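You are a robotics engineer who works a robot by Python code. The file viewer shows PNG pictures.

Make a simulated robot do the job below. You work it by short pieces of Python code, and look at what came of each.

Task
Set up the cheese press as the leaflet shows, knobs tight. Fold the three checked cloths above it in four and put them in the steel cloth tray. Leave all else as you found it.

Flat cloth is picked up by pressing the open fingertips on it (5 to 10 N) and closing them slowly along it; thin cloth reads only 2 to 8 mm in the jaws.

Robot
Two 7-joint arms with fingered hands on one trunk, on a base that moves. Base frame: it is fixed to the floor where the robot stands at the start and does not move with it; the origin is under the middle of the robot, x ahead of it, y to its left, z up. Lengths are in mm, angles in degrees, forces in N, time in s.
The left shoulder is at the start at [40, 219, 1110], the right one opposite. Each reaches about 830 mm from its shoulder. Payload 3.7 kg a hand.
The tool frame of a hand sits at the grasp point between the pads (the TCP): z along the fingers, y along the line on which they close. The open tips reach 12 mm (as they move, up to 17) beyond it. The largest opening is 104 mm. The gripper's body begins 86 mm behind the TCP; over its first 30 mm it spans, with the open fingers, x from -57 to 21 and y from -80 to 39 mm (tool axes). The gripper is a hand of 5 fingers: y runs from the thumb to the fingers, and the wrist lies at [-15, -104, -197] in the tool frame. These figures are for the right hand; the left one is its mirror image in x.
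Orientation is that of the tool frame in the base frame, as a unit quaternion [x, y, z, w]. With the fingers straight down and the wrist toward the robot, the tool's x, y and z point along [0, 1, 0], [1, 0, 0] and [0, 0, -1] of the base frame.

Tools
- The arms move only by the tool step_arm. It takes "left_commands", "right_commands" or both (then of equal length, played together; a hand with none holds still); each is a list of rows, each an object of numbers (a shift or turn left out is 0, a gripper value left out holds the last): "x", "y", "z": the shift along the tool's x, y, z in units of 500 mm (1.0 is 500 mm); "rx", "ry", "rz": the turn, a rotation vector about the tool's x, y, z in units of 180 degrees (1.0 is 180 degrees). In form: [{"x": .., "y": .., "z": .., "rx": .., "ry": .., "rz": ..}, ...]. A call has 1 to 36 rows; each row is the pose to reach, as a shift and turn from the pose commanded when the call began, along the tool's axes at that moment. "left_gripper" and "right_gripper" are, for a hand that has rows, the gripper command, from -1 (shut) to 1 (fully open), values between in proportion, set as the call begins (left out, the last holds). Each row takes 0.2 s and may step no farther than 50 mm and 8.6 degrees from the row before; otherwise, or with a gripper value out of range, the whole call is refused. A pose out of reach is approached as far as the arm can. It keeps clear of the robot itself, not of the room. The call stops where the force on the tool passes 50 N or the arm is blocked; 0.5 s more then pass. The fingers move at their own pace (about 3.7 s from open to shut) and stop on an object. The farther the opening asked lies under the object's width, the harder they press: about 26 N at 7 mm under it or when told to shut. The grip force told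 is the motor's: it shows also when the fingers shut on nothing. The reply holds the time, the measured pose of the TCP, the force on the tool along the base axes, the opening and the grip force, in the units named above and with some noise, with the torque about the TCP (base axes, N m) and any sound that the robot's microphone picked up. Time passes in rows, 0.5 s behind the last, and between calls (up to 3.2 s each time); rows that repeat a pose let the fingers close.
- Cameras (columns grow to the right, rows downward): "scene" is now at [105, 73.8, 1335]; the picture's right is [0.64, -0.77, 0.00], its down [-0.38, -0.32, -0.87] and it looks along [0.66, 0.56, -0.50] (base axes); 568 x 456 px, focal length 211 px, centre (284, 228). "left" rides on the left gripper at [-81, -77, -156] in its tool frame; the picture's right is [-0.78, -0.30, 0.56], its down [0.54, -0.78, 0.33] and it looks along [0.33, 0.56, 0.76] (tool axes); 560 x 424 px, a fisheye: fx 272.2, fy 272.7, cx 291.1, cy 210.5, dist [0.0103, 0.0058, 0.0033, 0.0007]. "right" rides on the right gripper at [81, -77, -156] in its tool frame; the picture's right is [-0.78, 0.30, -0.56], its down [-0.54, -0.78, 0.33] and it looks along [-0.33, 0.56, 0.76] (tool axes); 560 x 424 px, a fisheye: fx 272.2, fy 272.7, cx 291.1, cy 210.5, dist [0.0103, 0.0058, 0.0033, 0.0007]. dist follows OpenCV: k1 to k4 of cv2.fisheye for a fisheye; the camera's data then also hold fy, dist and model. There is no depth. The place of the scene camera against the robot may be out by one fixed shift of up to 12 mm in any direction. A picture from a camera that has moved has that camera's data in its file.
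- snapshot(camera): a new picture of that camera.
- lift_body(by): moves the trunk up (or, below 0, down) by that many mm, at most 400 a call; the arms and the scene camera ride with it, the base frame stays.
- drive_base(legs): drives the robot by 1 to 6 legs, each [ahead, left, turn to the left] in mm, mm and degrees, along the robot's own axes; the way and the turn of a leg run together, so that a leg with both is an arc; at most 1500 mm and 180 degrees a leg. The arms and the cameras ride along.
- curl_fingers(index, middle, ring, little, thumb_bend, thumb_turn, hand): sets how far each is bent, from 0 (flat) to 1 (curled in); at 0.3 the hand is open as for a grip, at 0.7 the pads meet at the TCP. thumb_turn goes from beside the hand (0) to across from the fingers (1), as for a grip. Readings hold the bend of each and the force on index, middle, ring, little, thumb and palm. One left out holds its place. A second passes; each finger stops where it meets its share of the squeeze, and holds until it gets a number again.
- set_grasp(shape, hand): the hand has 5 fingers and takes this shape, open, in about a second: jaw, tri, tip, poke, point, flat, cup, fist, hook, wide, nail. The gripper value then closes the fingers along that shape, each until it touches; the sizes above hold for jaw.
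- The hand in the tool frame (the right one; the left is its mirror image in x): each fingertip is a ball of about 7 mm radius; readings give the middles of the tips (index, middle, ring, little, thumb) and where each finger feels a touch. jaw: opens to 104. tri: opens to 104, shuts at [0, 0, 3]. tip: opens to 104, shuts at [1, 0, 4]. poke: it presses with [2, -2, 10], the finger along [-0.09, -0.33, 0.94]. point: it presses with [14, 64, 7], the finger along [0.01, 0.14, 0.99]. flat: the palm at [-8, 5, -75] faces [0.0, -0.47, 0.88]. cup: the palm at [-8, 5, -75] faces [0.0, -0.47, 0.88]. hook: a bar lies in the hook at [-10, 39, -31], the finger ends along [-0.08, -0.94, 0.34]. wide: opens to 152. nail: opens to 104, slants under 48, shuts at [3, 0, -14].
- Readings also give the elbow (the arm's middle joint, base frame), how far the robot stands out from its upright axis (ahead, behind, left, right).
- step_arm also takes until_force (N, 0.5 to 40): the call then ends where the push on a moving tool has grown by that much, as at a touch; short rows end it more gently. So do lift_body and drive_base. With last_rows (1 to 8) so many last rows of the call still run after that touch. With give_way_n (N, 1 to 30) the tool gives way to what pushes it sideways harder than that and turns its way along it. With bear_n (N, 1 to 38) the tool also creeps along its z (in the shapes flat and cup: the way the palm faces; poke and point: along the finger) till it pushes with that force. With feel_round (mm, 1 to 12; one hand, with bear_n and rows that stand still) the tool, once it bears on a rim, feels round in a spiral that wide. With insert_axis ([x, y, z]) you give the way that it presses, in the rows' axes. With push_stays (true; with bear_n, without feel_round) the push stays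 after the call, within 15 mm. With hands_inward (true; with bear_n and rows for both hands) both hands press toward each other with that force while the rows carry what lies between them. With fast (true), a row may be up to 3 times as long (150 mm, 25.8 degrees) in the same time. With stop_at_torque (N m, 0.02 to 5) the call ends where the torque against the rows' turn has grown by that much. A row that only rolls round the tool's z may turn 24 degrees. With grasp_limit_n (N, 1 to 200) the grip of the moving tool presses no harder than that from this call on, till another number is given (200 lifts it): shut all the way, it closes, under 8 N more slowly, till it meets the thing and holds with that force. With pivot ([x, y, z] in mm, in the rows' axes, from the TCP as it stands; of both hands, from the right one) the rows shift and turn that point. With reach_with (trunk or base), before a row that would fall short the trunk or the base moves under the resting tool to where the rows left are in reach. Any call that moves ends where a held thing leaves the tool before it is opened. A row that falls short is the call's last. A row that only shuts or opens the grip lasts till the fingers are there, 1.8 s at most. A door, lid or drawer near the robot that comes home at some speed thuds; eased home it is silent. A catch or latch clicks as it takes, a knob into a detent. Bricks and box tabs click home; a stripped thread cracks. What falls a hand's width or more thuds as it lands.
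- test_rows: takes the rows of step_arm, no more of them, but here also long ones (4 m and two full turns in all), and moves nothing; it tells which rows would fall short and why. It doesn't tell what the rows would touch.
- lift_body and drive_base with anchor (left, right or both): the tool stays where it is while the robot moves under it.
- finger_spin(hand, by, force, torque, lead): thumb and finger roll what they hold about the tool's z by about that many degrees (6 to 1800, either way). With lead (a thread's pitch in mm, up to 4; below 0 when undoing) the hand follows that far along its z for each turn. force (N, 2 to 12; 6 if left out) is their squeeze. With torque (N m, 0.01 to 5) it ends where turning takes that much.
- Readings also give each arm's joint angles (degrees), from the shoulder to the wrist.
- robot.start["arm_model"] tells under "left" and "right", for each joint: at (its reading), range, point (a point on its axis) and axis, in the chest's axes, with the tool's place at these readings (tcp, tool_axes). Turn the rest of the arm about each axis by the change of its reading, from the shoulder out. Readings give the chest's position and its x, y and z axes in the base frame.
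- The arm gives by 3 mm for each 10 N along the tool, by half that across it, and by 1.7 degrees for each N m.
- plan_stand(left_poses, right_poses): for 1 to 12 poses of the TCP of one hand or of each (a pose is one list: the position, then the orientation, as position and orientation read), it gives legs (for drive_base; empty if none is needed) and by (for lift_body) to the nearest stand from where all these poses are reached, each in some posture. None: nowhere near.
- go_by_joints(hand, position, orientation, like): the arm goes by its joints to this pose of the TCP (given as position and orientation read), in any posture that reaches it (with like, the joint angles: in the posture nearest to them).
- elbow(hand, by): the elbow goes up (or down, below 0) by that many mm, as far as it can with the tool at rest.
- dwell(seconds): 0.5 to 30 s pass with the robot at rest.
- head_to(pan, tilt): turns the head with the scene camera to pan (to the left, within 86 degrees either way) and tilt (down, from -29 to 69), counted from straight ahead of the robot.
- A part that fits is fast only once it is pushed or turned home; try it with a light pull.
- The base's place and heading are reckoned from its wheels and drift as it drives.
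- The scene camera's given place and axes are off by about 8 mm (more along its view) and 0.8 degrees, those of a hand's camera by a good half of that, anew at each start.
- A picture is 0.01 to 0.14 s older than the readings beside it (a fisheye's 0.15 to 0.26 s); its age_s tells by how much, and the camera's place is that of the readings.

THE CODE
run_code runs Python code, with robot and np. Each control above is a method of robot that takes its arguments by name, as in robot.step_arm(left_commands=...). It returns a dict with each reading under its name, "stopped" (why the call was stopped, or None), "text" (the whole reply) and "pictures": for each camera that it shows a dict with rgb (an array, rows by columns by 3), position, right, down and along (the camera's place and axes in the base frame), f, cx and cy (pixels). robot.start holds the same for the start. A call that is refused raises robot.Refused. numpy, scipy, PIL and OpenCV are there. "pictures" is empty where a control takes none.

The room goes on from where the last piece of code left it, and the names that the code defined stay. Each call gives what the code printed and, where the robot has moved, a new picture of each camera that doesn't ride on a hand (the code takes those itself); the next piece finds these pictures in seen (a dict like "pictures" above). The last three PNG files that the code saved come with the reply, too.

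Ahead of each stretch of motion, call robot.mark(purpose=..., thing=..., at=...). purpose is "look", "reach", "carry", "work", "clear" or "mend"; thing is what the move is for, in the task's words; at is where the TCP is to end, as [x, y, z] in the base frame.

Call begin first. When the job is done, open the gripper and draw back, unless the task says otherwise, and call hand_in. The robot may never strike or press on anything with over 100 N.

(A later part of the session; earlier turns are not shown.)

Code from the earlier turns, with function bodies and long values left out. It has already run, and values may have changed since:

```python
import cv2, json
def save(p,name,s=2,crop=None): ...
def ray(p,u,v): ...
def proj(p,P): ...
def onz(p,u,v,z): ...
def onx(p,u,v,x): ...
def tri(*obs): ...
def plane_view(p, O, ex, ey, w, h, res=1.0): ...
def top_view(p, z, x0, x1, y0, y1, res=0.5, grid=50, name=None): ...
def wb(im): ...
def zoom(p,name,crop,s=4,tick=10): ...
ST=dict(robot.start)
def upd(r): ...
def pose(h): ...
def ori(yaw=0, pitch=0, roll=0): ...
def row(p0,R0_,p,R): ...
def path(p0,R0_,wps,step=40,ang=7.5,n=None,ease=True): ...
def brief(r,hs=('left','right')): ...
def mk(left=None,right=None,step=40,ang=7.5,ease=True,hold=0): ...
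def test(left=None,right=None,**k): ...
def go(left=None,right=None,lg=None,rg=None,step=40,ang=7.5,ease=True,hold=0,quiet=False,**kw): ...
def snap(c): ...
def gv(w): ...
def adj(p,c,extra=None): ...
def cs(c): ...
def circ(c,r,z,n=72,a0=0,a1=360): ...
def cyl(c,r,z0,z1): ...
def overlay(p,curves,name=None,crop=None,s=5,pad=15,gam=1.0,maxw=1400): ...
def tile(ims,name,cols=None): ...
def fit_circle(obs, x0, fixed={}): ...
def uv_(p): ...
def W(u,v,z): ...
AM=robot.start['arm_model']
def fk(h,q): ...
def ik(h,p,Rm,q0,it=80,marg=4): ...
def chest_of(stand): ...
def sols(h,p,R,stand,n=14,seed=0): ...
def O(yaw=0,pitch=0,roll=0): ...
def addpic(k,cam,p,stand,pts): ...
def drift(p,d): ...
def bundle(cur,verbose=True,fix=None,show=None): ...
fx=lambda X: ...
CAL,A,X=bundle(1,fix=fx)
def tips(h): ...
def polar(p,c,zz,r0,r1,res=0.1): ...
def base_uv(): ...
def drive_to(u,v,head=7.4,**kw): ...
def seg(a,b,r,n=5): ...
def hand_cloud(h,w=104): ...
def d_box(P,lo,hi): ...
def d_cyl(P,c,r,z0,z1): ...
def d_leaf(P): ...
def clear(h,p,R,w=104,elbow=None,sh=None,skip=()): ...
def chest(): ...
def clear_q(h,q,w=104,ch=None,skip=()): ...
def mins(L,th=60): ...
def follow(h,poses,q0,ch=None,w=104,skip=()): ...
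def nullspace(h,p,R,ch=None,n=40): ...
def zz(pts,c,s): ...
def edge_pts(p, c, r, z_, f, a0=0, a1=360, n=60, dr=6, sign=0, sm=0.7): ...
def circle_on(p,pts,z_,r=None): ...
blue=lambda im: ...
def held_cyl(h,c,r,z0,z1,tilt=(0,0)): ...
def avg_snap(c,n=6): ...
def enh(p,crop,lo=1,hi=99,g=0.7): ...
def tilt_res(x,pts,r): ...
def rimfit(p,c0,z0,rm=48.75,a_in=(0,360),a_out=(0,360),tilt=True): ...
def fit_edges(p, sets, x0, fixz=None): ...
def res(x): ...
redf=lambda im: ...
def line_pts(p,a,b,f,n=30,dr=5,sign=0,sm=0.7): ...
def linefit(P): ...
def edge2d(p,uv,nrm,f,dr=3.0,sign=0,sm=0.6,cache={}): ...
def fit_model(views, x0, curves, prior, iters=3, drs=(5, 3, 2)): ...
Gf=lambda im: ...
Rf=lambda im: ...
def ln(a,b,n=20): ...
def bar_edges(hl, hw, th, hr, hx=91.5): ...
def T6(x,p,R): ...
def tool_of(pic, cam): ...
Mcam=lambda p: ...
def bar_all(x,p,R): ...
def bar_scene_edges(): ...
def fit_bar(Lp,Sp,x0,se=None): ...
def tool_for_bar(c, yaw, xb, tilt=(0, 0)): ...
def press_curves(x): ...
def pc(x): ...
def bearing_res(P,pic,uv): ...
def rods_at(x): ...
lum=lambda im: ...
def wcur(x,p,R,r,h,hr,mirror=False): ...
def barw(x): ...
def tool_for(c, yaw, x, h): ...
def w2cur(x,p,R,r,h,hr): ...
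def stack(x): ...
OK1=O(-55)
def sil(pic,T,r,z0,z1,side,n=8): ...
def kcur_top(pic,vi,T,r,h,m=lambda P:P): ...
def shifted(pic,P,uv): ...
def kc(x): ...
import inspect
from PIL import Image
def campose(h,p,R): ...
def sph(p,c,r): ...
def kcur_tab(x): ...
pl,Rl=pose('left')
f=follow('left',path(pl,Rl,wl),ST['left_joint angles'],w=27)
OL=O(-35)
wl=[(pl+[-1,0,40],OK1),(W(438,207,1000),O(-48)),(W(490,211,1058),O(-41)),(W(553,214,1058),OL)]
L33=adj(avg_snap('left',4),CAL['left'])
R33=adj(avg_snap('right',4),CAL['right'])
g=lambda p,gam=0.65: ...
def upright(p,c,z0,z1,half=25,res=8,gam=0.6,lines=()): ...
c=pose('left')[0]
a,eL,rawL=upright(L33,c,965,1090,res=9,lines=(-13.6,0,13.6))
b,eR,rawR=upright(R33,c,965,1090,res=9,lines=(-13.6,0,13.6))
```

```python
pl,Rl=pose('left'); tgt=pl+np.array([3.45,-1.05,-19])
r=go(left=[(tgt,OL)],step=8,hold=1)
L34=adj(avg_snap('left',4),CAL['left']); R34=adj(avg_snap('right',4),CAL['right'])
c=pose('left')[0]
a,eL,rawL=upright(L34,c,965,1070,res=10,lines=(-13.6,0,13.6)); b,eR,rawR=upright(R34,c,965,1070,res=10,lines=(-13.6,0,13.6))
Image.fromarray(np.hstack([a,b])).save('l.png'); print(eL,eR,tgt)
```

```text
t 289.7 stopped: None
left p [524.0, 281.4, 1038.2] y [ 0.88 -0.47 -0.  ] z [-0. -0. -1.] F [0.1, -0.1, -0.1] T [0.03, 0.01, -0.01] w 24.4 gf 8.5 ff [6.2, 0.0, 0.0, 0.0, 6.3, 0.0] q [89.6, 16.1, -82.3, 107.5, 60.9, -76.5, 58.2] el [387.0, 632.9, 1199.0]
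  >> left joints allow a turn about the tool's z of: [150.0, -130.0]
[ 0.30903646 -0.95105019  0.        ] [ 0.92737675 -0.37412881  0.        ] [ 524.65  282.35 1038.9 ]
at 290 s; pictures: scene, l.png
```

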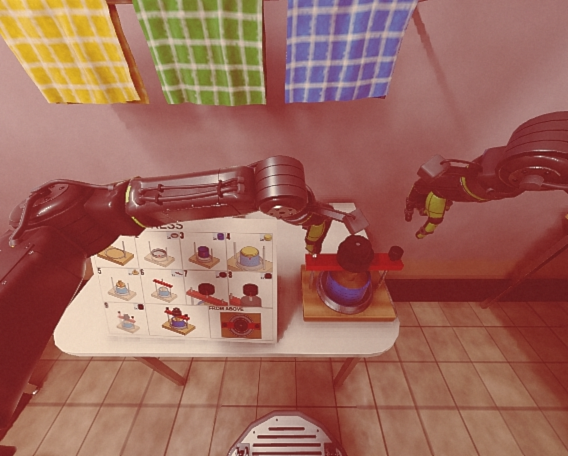

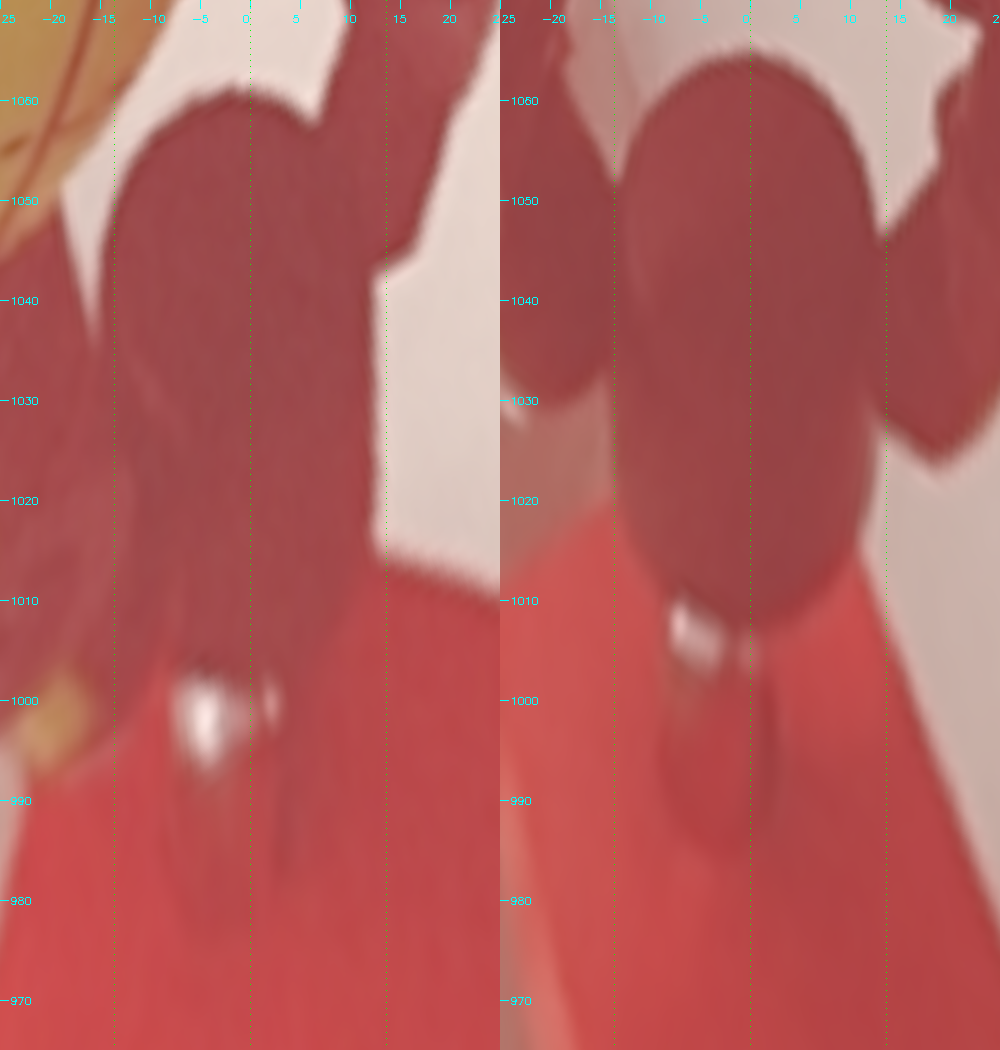

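```python
L35=adj(avg_snap('left',4),CAL['left']); R35=adj(avg_snap('right',4),CAL['right'])
c=pose('left')[0]; print(c, L35['position']-L34['position'], R35['position']-R34['position'], L35.get('age_s'),R35.get('age_s'))
a,eL,rawL=upright(L35,c,965,1070,res=10,lines=(-13.6,0,13.6)); b,eR,rawR=upright(R35,c,965,1070,res=10,lines=(-13.6,0,13.6))
Image.fromarray(np.hstack([a,b])).save('l.png'); print(eL,eR)
```

```text
[ 524.   281.4 1038.2] [0. 0. 0.] [0. 0. 0.] 0.231 0.229
[ 0.30903646 -0.95105019  0.        ] [ 0.92737675 -0.37412881  0.        ]
at 290 s; pictures: l.png
```

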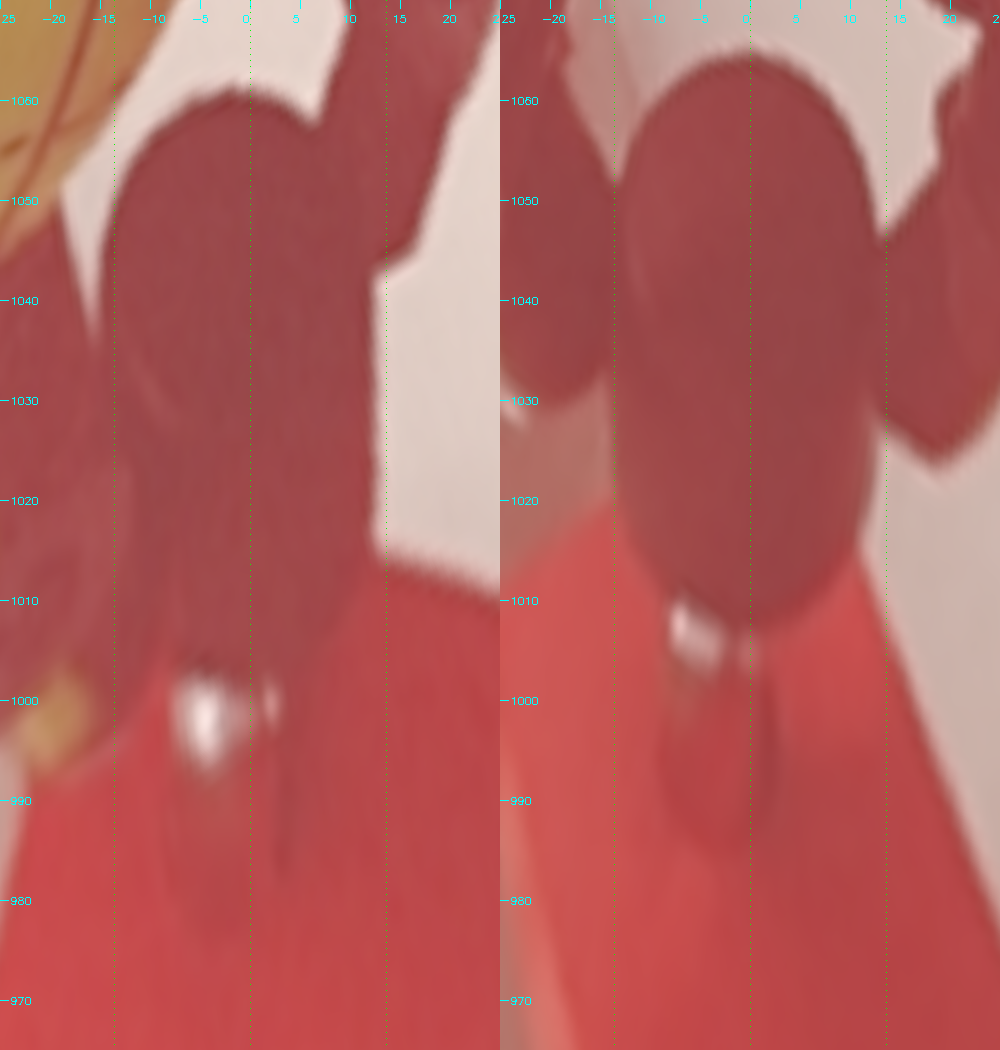

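```python
pl,Rl=pose('left'); tgt=pl+np.array([-3.1,0.4,-2])
r=go(left=[(tgt,OL)],step=8,hold=2)
L36=adj(avg_snap('left',4),CAL['left']); R36=adj(avg_snap('right',4),CAL['right'])
c=pose('left')[0]
a,eL,rawL=upright(L36,c,965,1070,res=10,lines=(-13.6,0,13.6)); b,eR,rawR=upright(R36,c,965,1070,res=10,lines=(-13.6,0,13.6))
Image.fromarray(np.hstack([a,b])).save('l.png'); print(eL,eR,tgt)
```

```text
t 290.4 stopped: None
left p [521.5, 282.2, 1036.4] y [ 0.89 -0.46  0.01] z [ 0.01 -0.   -1.  ] F [0.2, -0.1, -0.1] T [0.03, 0.03, 0.0] w 24.2 gf 7.6 ff [6.1, 0.1, 0.0, 0.0, 6.2, 0.0] q [89.4, 16.2, -82.6, 108.5, 59.8, -77.0, 59.5] el [386.0, 632.8, 1198.1]
  >> left joints allow a turn about the tool's z of: [160.0, -130.0]
[ 0.31839155 -0.94795929  0.        ] [ 0.93493441 -0.35482058  0.        ] [ 520.9  281.8 1036.2]
at 290 s; pictures: scene, l.png
```

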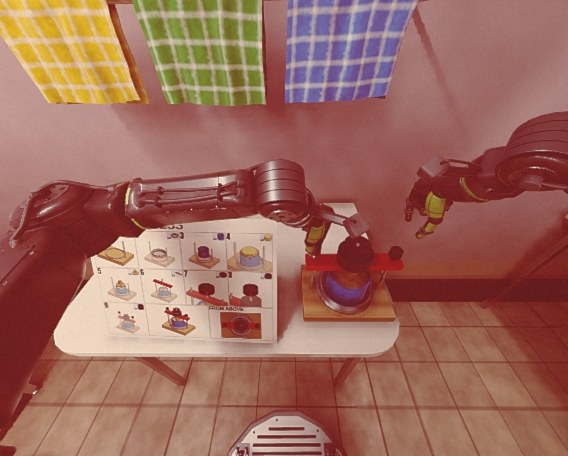

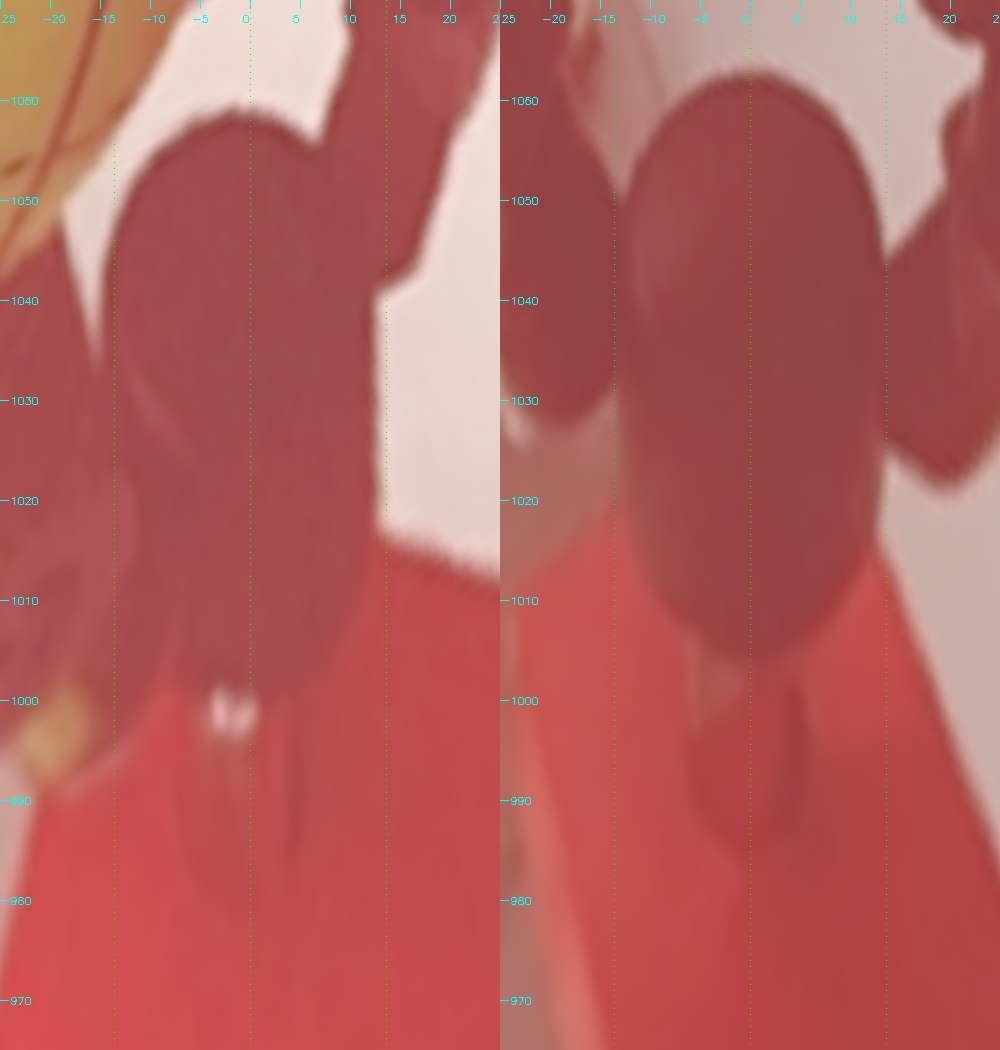

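```python
pl,Rl=pose('left'); tgt=pl+np.array([-1.3,-0.6,0])
r=go(left=[(tgt+[0,0,-2],Rl),(tgt+[0,0,-17],Rl)],step=1.5,ease=False,until_force=4,grasp_limit_n=16,lg=gv(12))
print(r['left_fingertips'],r.get('left_touch'),[l for l in r['text'].split('\n') if 'sound' in l or 'heard' in l])
L37=adj(avg_snap('left',4),CAL['left']); R37=adj(avg_snap('right',4),CAL['right'])
c=pose('left')[0]
a,eL,rawL=upright(L37,c,965,1070,res=10,lines=(-13.6,0,13.6)); b,eR,rawR=upright(R37,c,965,1070,res=10,lines=(-13.6,0,13.6))
Image.fromarray(np.hstack([a,b])).save('l.png')
```

```text
t 293.6 stopped: stopped in row 12 (left hand): the force on the tool changed by as much as was asked; the commanded pose now lies on the row's line, as far along as the tool got
left p [520.6, 282.4, 1021.9] y [ 0.89 -0.46  0.01] z [ 0. -0. -1.] F [2.0, 0.1, 1.1] T [0.08, 0.03, 0.01] w 23.5 gf 16.3 ff [15.8, 0.1, 0.0, 0.0, 12.6, 0.1] q [87.8, 16.3, -83.6, 109.0, 57.8, -76.2, 60.1] el [386.0, 634.1, 1188.9]
  >> left joints allow a turn about the tool's z of: [170.0, -140.0]
  >> stopped in row 12 (left hand): the force on the tool changed by as much as was asked; the commanded pose now lies on the row's line, as far along as the tool got
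[[-1.1, 18.1, 4.2], [8.8, -2.0, -57.8], [24.8, -3.8, -65.4], [36.4, -6.2, -71.6], [-1.6, -18.2, 2.9]] [[-0.5, 14.0, 1.7], None, None, None, [-0.9, -12.3, 1.2]] []
at 294 s; pictures: scene, l.png
```

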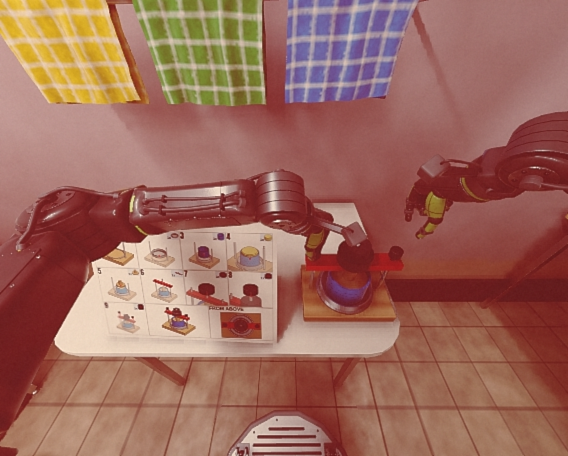

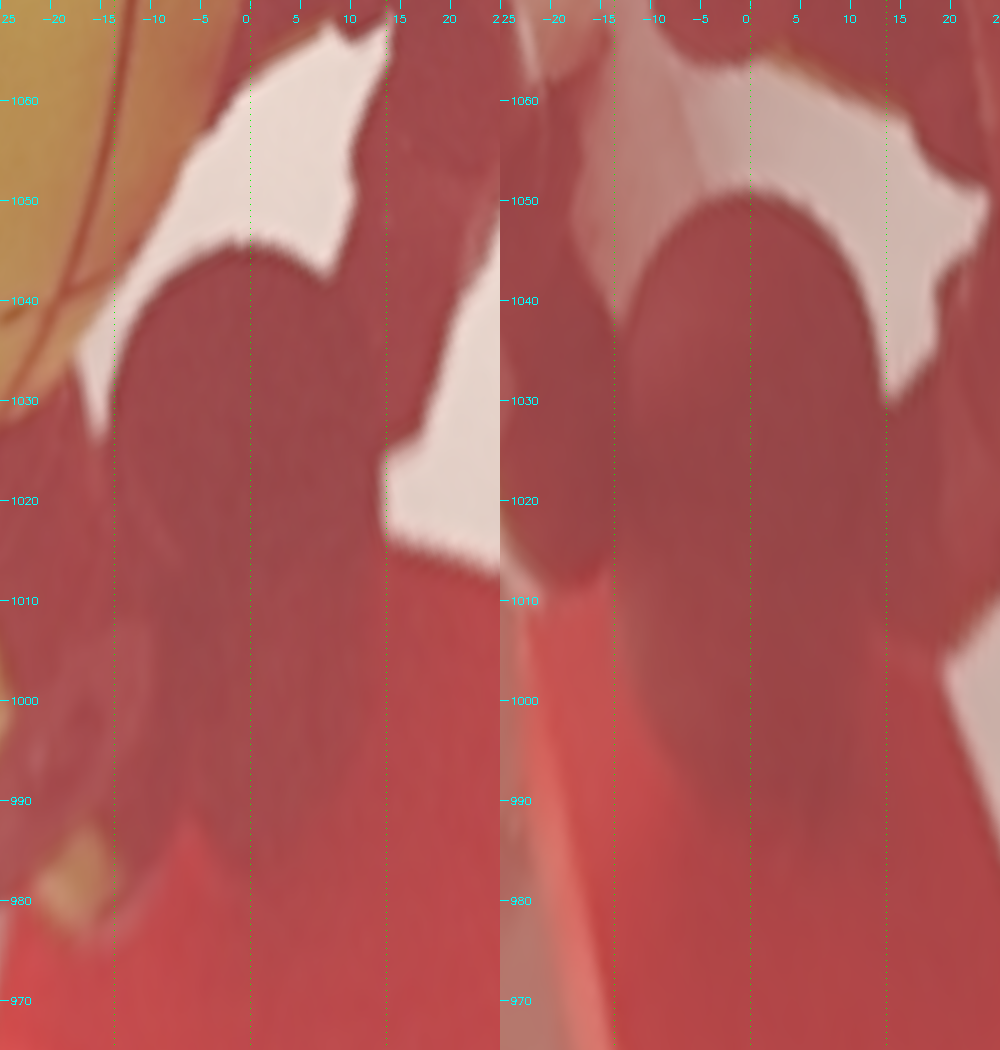

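```python
robot.mark(purpose='work',thing='left knob',at=[520.6,282.4,1017])
r=upd(robot.step_arm(left_commands=[{'z':0}]*4,bear_n=5)); brief(r,('left',))
r=upd(robot.finger_spin(hand='left',by=1080,force=8,lead=1.25))
print('\n'.join(l for l in r['text'].split('\n') if not l.startswith('right')))
L38=adj(avg_snap('left',4),CAL['left']); R38=adj(avg_snap('right',4),CAL['right'])
a,eL,rawL=upright(L38,c,965,1070,res=10,lines=(-13.6,0,13.6)); b,eR,rawR=upright(R38,c,965,1070,res=10,lines=(-13.6,0,13.6))
Image.fromarray(np.hstack([a,b])).save('l.png')
```

```text
t 294.6 stopped: None
left p [520.5, 282.4, 1021.6] y [ 0.89 -0.46  0.01] z [ 0.01 -0.   -1.  ] F [2.5, 0.5, 4.1] T [0.08, 0.02, 0.02] w 23.5 gf 16.2 ff [15.8, 0.0, 0.0, 0.1, 12.8, 0.0] q [87.7, 16.3, -83.7, 109.1, 57.5, -76.2, 60.2] el [386.0, 634.1, 1187.9]
  >> left joints allow a turn about the tool's z of: [170.0, -140.0]
clock: 353.9
left_position: [520.1, 281.8, 1016.3]
left_orientation: [0.854, 0.52, 0.002, 0.003]
left_contact_force: [0.0, -0.3, -0.1]
left_torque: [0.05, -0.01, 0.01]
left_grip_width: 34.3
left_gripper_force: 0.1
left_shape: tip
left_bend: [0.59, 0.95, 0.98, 0.99, 0.59, 1.0]
left_finger forces: [0.0, 0.0, 0.0, 0.1, 0.0, 0.0]
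left_fingertips: [[-3.8, 21.7, 3.3], [8.0, -3.3, -51.5], [25.0, -5.0, -59.8], [36.9, -7.0, -65.6], [2.5, -21.8, 3.2]]
left_joint angles: [87.2, 16.3, -84.1, 109.0, 57.0, -75.9, 60.4]
left_elbow: [386.0, 634.0, 1185.2]
trunk travel left (down, up): [-435.0, 36.0]
robot x, y, heading: [76.9, 301.2, 7.5]
stands out: [500.0, 320.0, 340.0, 580.0]
chest position: [79.1, 300.8, 1197.6]
chest axes: [[0.9917, 0.1287, -0.0021], [-0.1287, 0.9917, 0.0016], [0.0023, -0.0013, 1.0]]
head pan, tilt: [0.1, 42.0]
fingers rolled: 1070.0
strokes: 30
at 354 s; pictures: scene, l.png
```

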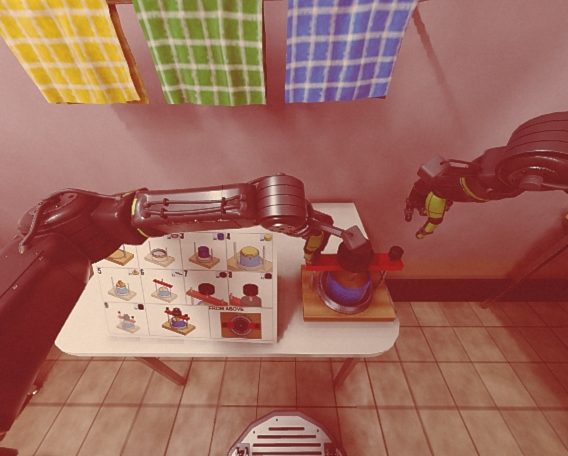

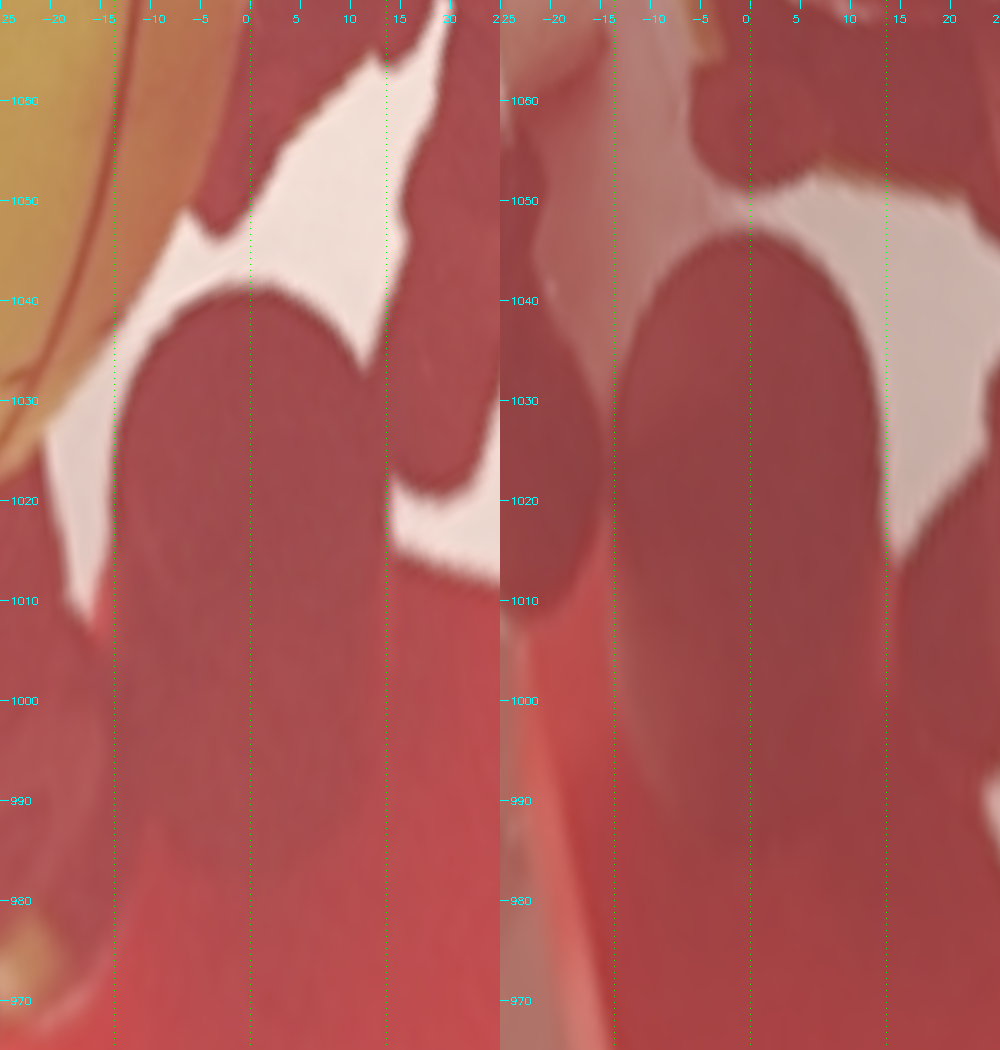

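```python
p,R=pose('left')
rows=[{'rz':0}]*5+[{'rz':(2.5*i)/180} for i in range(1,16)]
r=upd(robot.step_arm(left_commands=rows,left_gripper=gv(12),grasp_limit_n=26,stop_at_torque=0.32))
print(r['stopped']); 
for k in ['left_position','left_contact_force','left_torque','left_grip_width','left_finger forces','left_fingertips','left_touch']: print(k,r.get(k))
print((pose('left')[1]*R.inv()).as_rotvec(degrees=True), [l for l in r['text'].split('\n') if 'sound' in l or 'heard' in l])
```

```text
None
left_position [518.9, 279.9, 1015.8]
left_contact_force [-3.3, -4.1, 0.1]
left_torque [0.01, -0.02, 0.19]
left_grip_width 19.0
left_finger forces [23.6, 0.0, 0.0, 0.0, 24.1, 0.0]
left_fingertips [[-0.7, 15.3, 2.8], [8.6, -2.7, -59.6], [25.0, -4.1, -65.7], [36.9, -5.7, -70.7], [-5.5, -16.3, 2.6]]
left_touch [[-0.7, 13.1, 3.6], None, None, None, [-3.0, -12.8, 1.0]]
[  0.11263086  -0.07648638 -37.26845461] []
at 359 s; pictures: scene
```

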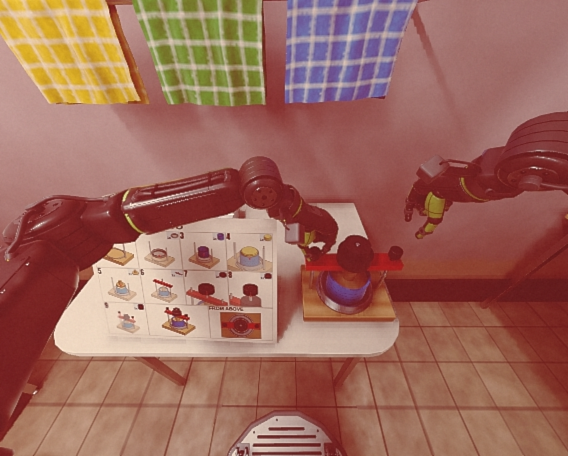

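```python
p,R=pose('left')
r=go(left=[(p,R)],lg=gv(35),hold=2,quiet=True); print(r['left_position'],r['left_contact_force'],r['left_torque'],r['left_grip_width'],r['left_fingertips'])
L39=adj(avg_snap('left',3),CAL['left'])
r=go(left=[(np.array([520.1,281.8,1016.5]),O(-15))],ang=12,hold=2) if False else go(left=[(np.array([520.1,281.8,1016.5]),O(-15))],ang=8,hold=2)
L40=adj(avg_snap('left',4),CAL['left']); R40=adj(avg_snap('right',4),CAL['right'])
c=pose('left')[0]
a,eL,rawL=upright(L40,c,965,1070,res=10,lines=(-13.6,0,13.6)); b,eR,rawR=upright(R40,c,965,1070,res=10,lines=(-13.6,0,13.6))
Image.fromarray(np.hstack([a,b])).save('l.png'); print(eL,eR,ST['left_fingertips'])
```

```text
[518.6, 279.6, 1015.5] [0.1, -0.5, -0.3] [0.04, 0.0, 0.0] 36.1 [[0.2, 25.1, 3.7], [8.3, -3.2, -47.9], [25.0, -6.8, -56.3], [37.3, -8.3, -61.7], [0.9, -26.0, 3.2]]
t 363.6 stopped: None
left p [522.0, 283.7, 1017.0] y [ 0.99 -0.14 -0.  ] z [-0.  0. -1.] F [0.2, -0.3, -0.2] T [0.04, 0.01, 0.02] w 36.1 gf 0.0 ff [0.0, 0.1, 0.0, 0.1, 0.0, 0.1] q [88.5, 11.1, -85.4, 107.8, 53.5, -88.3, 80.2] el [394.9, 606.0, 1193.1]
  >> left joints allow a turn about the tool's z of: [180.0, -120.0]
[ 0.61947806 -0.78501397  0.        ] [ 0.93500862 -0.35462498  0.        ] [[0.2, 25.1, 3.7], [8.3, -3.2, -47.9], [25.0, -6.8, -56.3], [37.3, -8.3, -61.7], [0.9, -26.0, 3.2]]
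at 364 s; pictures: scene, l.png
```

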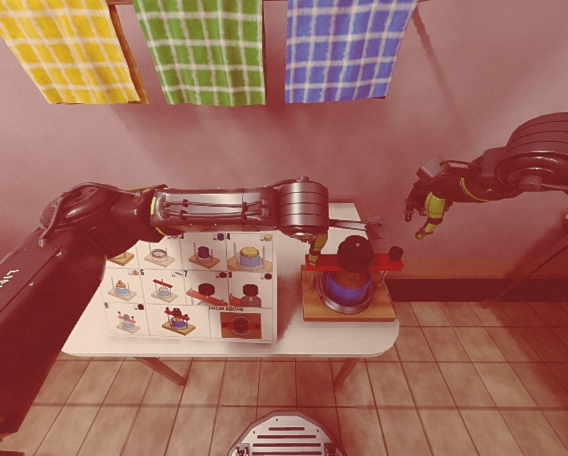

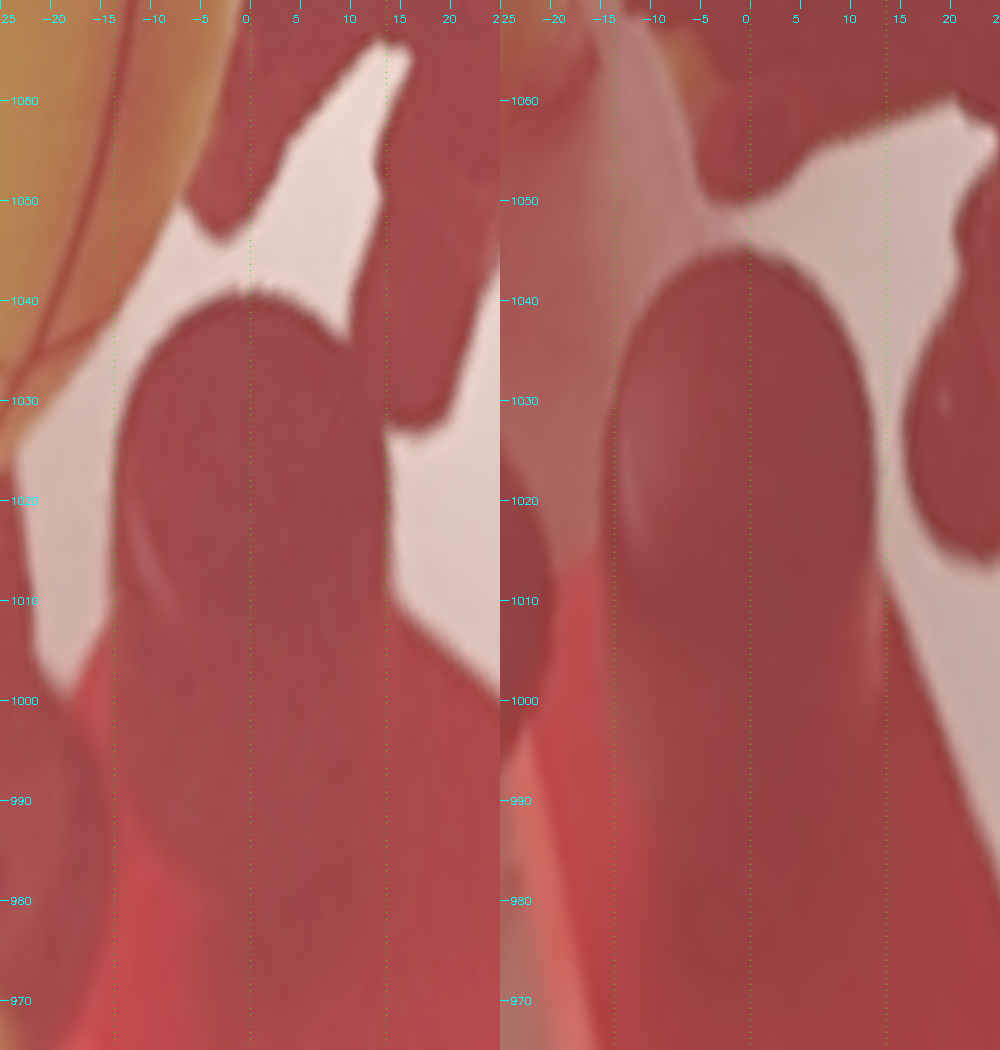

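```python
p,R=pose('left')
sh=R.inv().apply([1.0,1.0,0])/500
N=22
rows=[{'rz':0}]*6+[{'x':sh[0]*min(1,i/10),'y':sh[1]*min(1,i/10),'rz':(2.5*i)/180} for i in range(1,N+1)]
r=upd(robot.step_arm(left_commands=rows,left_gripper=gv(12),grasp_limit_n=26,stop_at_torque=0.32))
print(r['stopped']); 
for k in ['left_position','left_contact_force','left_torque','left_grip_width','left_finger forces','left_fingertips','left_touch']: print(k,r.get(k))
print((pose('left')[1]*R.inv()).as_rotvec(degrees=True), [l for l in r['text'].split('\n') if 'sound' in l or 'heard' in l])
```

```text
stopped in row 18 (left hand): the torque grew by the amount asked; the commanded pose is now the measured one
left_position [523.1, 285.4, 1016.1]
left_contact_force [-1.1, 0.2, -0.1]
left_torque [0.03, -0.07, 0.33]
left_grip_width 20.4
left_finger forces [24.6, 0.1, 0.0, 0.0, 26.6, 0.1]
left_fingertips [[-0.7, 16.5, 2.8], [8.1, -3.2, -58.7], [24.8, -3.9, -65.5], [37.1, -4.8, -71.6], [-6.0, -16.8, 2.3]]
left_touch [[-1.0, 13.7, 2.2], None, None, None, [-5.4, -13.8, 0.9]]
[  0.50416422  -0.44121601 -27.11713831] []
at 369 s; pictures: scene
```

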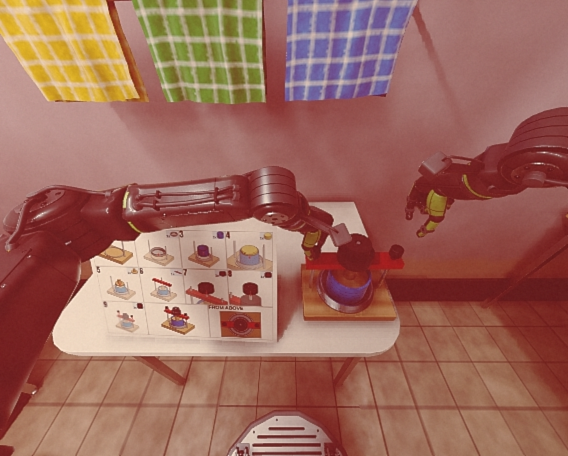

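```python
p,R=pose('left')
robot.mark(purpose='clear',thing='left knob',at=W(530,214,1110).tolist())
r=go(left=[(p+[-0.5,-0.5,0.2],R)],lg=gv(38),hold=2,quiet=True); print(r['left_grip_width'],r['left_contact_force'],r['left_torque'])
wl=[(p+[0,0,35],R),(W(530,214,1110),O(-30,10))]
print(follow('left',path(p,R,wl),ST['left_joint angles'],w=38))
r=go(left=wl,hold=1)
S40=adj(avg_snap('scene',3),CAL['scene']); R41=adj(avg_snap('right',3),CAL['right']); L41=adj(avg_snap('left',3),CAL['left'])
robot.mark(purpose='look',thing='checked cloths',at=pose('left')[0].tolist())
r=upd(robot.head_to(pan=10,tilt=12))
S41=adj(avg_snap('scene',4),CAL['scene'])
Image.fromarray(S41['rgb'].astype(np.uint8)).resize((1420,1140),Image.LANCZOS).save('s.png')
zoom(g(R41,0.8),'r.png',(0,130,280,380),4)
print(S41['position'],uv_(S41['position']))
```

```text
40.1 [0.1, -0.4, -0.2] [0.05, -0.01, 0.01]
{'q': array([ 98.,  18., -79., 118.,  58., -83.,  72.]), 'err': np.float64(0.001), 'margin': 26, 'clear': {'leaflet': 41, 'rodL': 12, 'stack': 21, 'bar': 20}}
t 371.8 stopped: None
left p [498.4, 280.2, 1110.5] y [ 0.91 -0.38  0.18] z [ 0.16 -0.07 -0.98] F [-0.1, -0.3, 0.2] T [0.05, 0.02, 0.03] w 40.1 gf 0.0 ff [0.1, 0.1, 0.1, 0.0, 0.1, 0.1] q [97.9, 17.0, -78.4, 117.9, 58.4, -83.5, 71.8] el [380.9, 638.1, 1239.0]
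  >> left joints allow a turn about the tool's z of: [210.0, -120.0]
[ 220.17632137  332.94619495 1442.25898711] [ 261.2  301.8 1442.3]
at 373 s; pictures: scene, s.png, r.png
```

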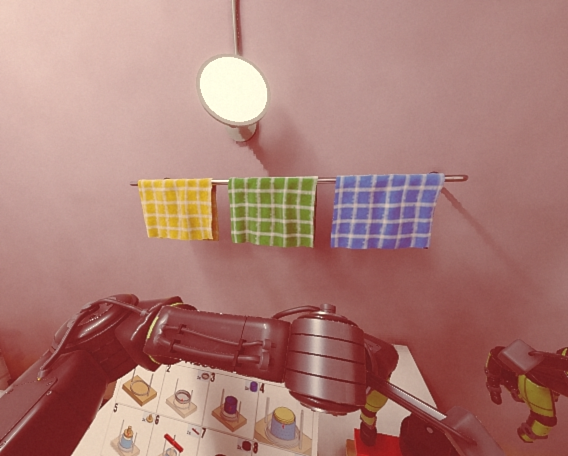

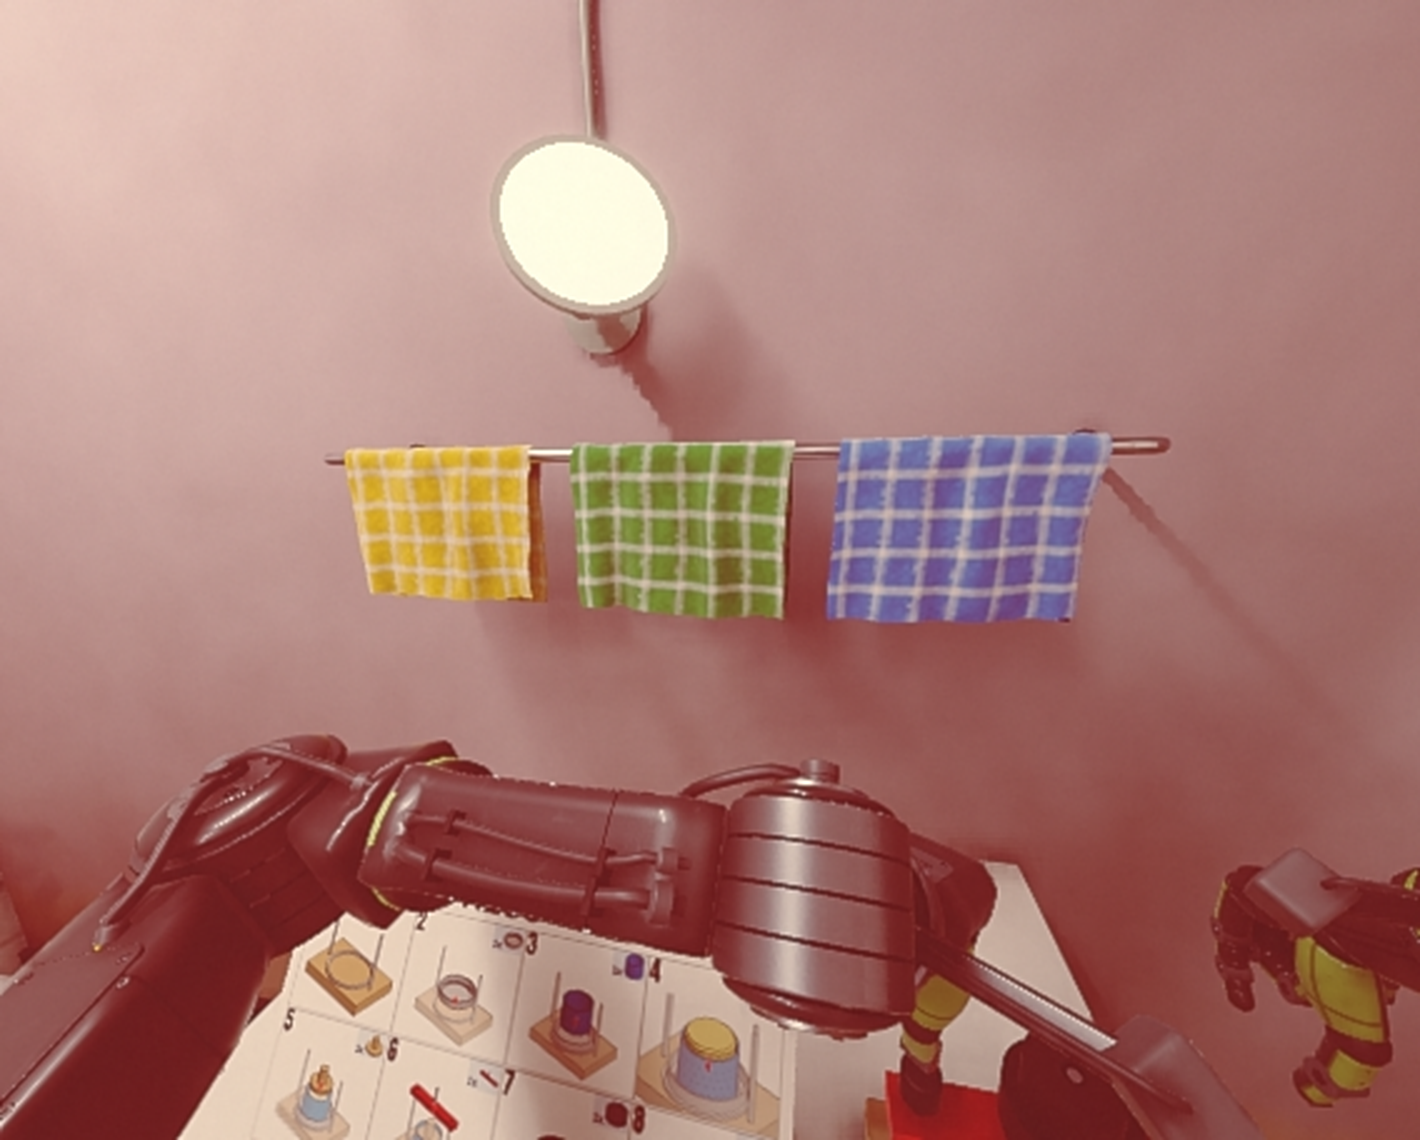

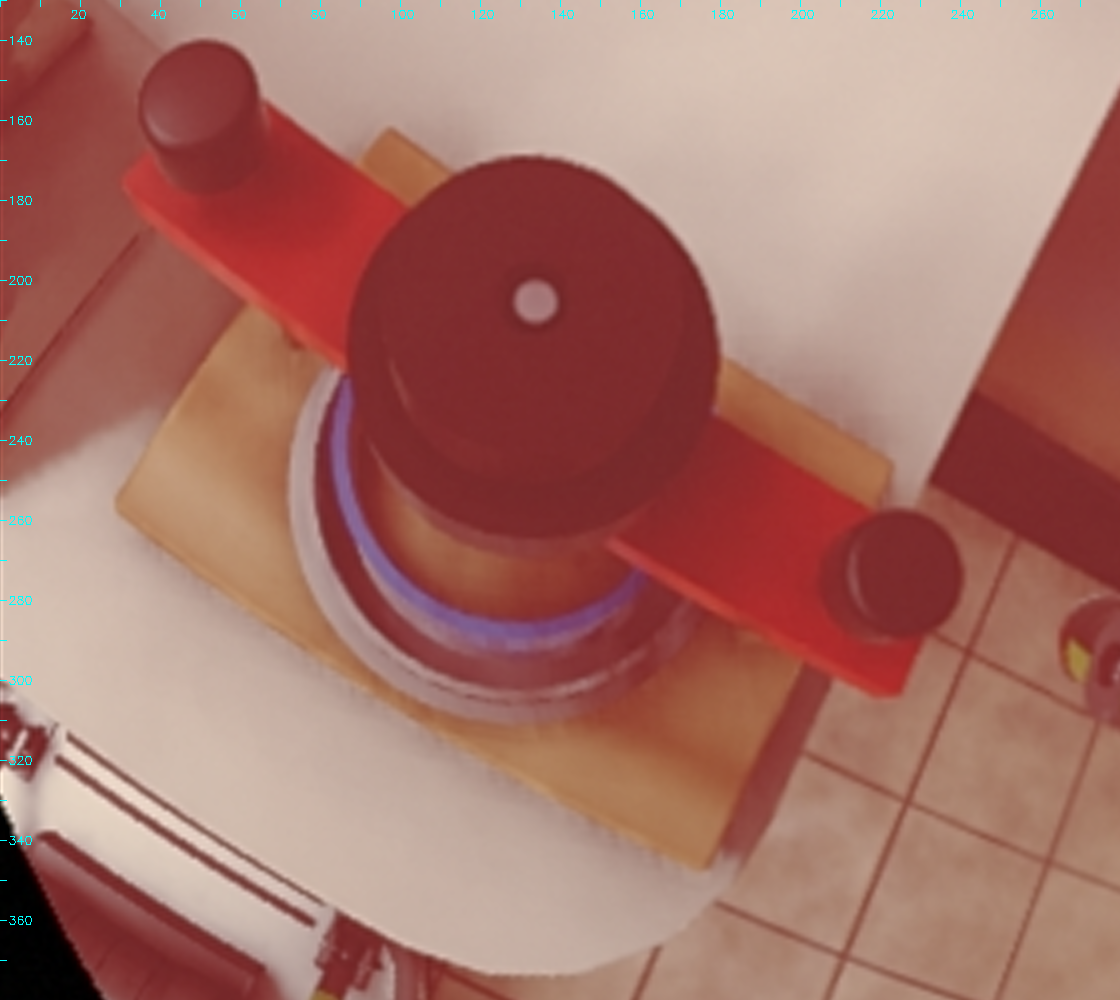

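```python
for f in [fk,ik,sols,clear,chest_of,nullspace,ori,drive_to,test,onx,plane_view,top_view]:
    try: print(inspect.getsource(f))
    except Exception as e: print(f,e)
print({k:(np.round(v,2).tolist() if k!='x' else 0) for k,v in AM['left'].items()})
pics={k:v for k,v in globals().items() if isinstance(v,dict) and 'rgb' in v and 'along' in v}
for k,v in pics.items():
    if v['rgb'].shape[0]==456: print(k,uv_(np.array(v['position'])).round(),np.round(v['along'],2))
```

```text
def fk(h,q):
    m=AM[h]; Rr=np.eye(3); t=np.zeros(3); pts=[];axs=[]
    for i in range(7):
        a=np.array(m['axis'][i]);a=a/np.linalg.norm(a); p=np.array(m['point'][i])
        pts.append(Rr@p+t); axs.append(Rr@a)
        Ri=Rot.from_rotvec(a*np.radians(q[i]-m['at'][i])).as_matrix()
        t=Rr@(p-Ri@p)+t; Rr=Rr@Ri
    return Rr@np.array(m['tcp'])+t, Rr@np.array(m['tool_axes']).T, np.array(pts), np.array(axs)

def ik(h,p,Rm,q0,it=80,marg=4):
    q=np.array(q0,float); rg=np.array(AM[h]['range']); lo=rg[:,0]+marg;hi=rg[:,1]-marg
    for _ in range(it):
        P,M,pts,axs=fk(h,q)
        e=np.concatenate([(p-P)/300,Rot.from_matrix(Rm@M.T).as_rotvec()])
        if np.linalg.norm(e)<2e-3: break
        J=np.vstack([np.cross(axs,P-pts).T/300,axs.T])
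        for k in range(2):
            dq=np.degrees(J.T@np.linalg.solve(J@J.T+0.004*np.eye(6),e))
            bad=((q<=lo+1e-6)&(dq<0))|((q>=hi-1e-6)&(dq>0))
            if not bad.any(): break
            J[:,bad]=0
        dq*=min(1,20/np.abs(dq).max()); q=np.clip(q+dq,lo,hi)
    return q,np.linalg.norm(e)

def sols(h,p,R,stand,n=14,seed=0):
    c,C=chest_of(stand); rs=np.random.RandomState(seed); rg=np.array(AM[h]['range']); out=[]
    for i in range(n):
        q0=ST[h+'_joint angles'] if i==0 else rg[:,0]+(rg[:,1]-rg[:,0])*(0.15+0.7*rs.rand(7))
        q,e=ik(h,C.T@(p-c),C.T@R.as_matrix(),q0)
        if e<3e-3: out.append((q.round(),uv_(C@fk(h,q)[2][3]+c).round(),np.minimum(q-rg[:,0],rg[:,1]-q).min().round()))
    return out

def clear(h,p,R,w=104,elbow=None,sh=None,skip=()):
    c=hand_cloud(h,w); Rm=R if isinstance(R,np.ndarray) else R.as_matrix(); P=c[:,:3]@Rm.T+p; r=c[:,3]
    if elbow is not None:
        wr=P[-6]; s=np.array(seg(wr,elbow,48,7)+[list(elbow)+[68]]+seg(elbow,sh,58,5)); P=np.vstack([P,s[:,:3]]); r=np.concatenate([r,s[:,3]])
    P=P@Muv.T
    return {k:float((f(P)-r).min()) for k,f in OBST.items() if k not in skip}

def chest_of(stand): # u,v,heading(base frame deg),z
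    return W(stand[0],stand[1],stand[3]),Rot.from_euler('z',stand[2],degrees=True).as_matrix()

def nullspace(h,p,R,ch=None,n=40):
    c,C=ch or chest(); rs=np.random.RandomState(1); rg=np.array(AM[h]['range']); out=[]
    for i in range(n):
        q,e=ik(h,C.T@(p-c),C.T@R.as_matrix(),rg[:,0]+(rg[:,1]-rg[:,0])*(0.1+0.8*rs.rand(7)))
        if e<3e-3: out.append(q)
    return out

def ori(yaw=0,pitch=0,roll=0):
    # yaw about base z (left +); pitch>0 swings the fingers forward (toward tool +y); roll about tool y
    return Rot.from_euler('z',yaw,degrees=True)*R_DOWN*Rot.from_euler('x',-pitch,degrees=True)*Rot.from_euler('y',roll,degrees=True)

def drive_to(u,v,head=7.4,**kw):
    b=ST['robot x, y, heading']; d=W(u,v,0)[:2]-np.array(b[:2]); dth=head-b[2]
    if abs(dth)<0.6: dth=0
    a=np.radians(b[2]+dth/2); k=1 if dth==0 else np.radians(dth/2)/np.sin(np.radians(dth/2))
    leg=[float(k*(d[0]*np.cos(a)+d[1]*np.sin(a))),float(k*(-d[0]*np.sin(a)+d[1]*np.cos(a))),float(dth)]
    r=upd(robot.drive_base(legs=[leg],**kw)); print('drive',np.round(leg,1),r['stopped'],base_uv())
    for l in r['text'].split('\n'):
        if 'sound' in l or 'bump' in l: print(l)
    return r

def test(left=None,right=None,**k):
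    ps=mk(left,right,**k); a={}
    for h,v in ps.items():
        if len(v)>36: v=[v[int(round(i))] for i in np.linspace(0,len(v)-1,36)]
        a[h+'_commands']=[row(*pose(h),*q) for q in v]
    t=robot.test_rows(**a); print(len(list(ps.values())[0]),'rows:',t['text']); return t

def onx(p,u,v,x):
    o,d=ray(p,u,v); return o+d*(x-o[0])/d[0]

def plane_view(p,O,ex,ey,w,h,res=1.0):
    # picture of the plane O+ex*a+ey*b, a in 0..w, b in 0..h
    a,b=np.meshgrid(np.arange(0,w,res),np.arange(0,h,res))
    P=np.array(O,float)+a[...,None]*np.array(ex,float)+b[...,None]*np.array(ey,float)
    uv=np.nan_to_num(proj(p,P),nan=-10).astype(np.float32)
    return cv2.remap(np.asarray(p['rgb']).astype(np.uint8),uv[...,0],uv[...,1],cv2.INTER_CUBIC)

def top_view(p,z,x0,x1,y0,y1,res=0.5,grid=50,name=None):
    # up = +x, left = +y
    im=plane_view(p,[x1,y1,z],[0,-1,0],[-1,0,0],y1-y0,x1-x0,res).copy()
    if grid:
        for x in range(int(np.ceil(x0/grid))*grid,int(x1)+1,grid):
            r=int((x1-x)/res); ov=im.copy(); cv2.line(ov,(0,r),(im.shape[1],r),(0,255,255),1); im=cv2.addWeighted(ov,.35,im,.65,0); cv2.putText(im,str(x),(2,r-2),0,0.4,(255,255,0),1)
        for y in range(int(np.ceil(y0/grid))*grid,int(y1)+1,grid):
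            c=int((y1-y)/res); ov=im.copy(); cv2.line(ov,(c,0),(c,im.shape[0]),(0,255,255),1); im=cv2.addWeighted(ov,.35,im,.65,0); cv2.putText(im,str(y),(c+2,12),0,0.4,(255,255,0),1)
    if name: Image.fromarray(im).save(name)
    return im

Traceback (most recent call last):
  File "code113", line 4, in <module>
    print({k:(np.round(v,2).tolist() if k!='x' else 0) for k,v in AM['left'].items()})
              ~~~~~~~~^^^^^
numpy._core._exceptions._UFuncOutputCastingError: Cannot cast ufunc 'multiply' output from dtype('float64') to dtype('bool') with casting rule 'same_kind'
at 373 s; pictures: none, as the robot has not moved
```

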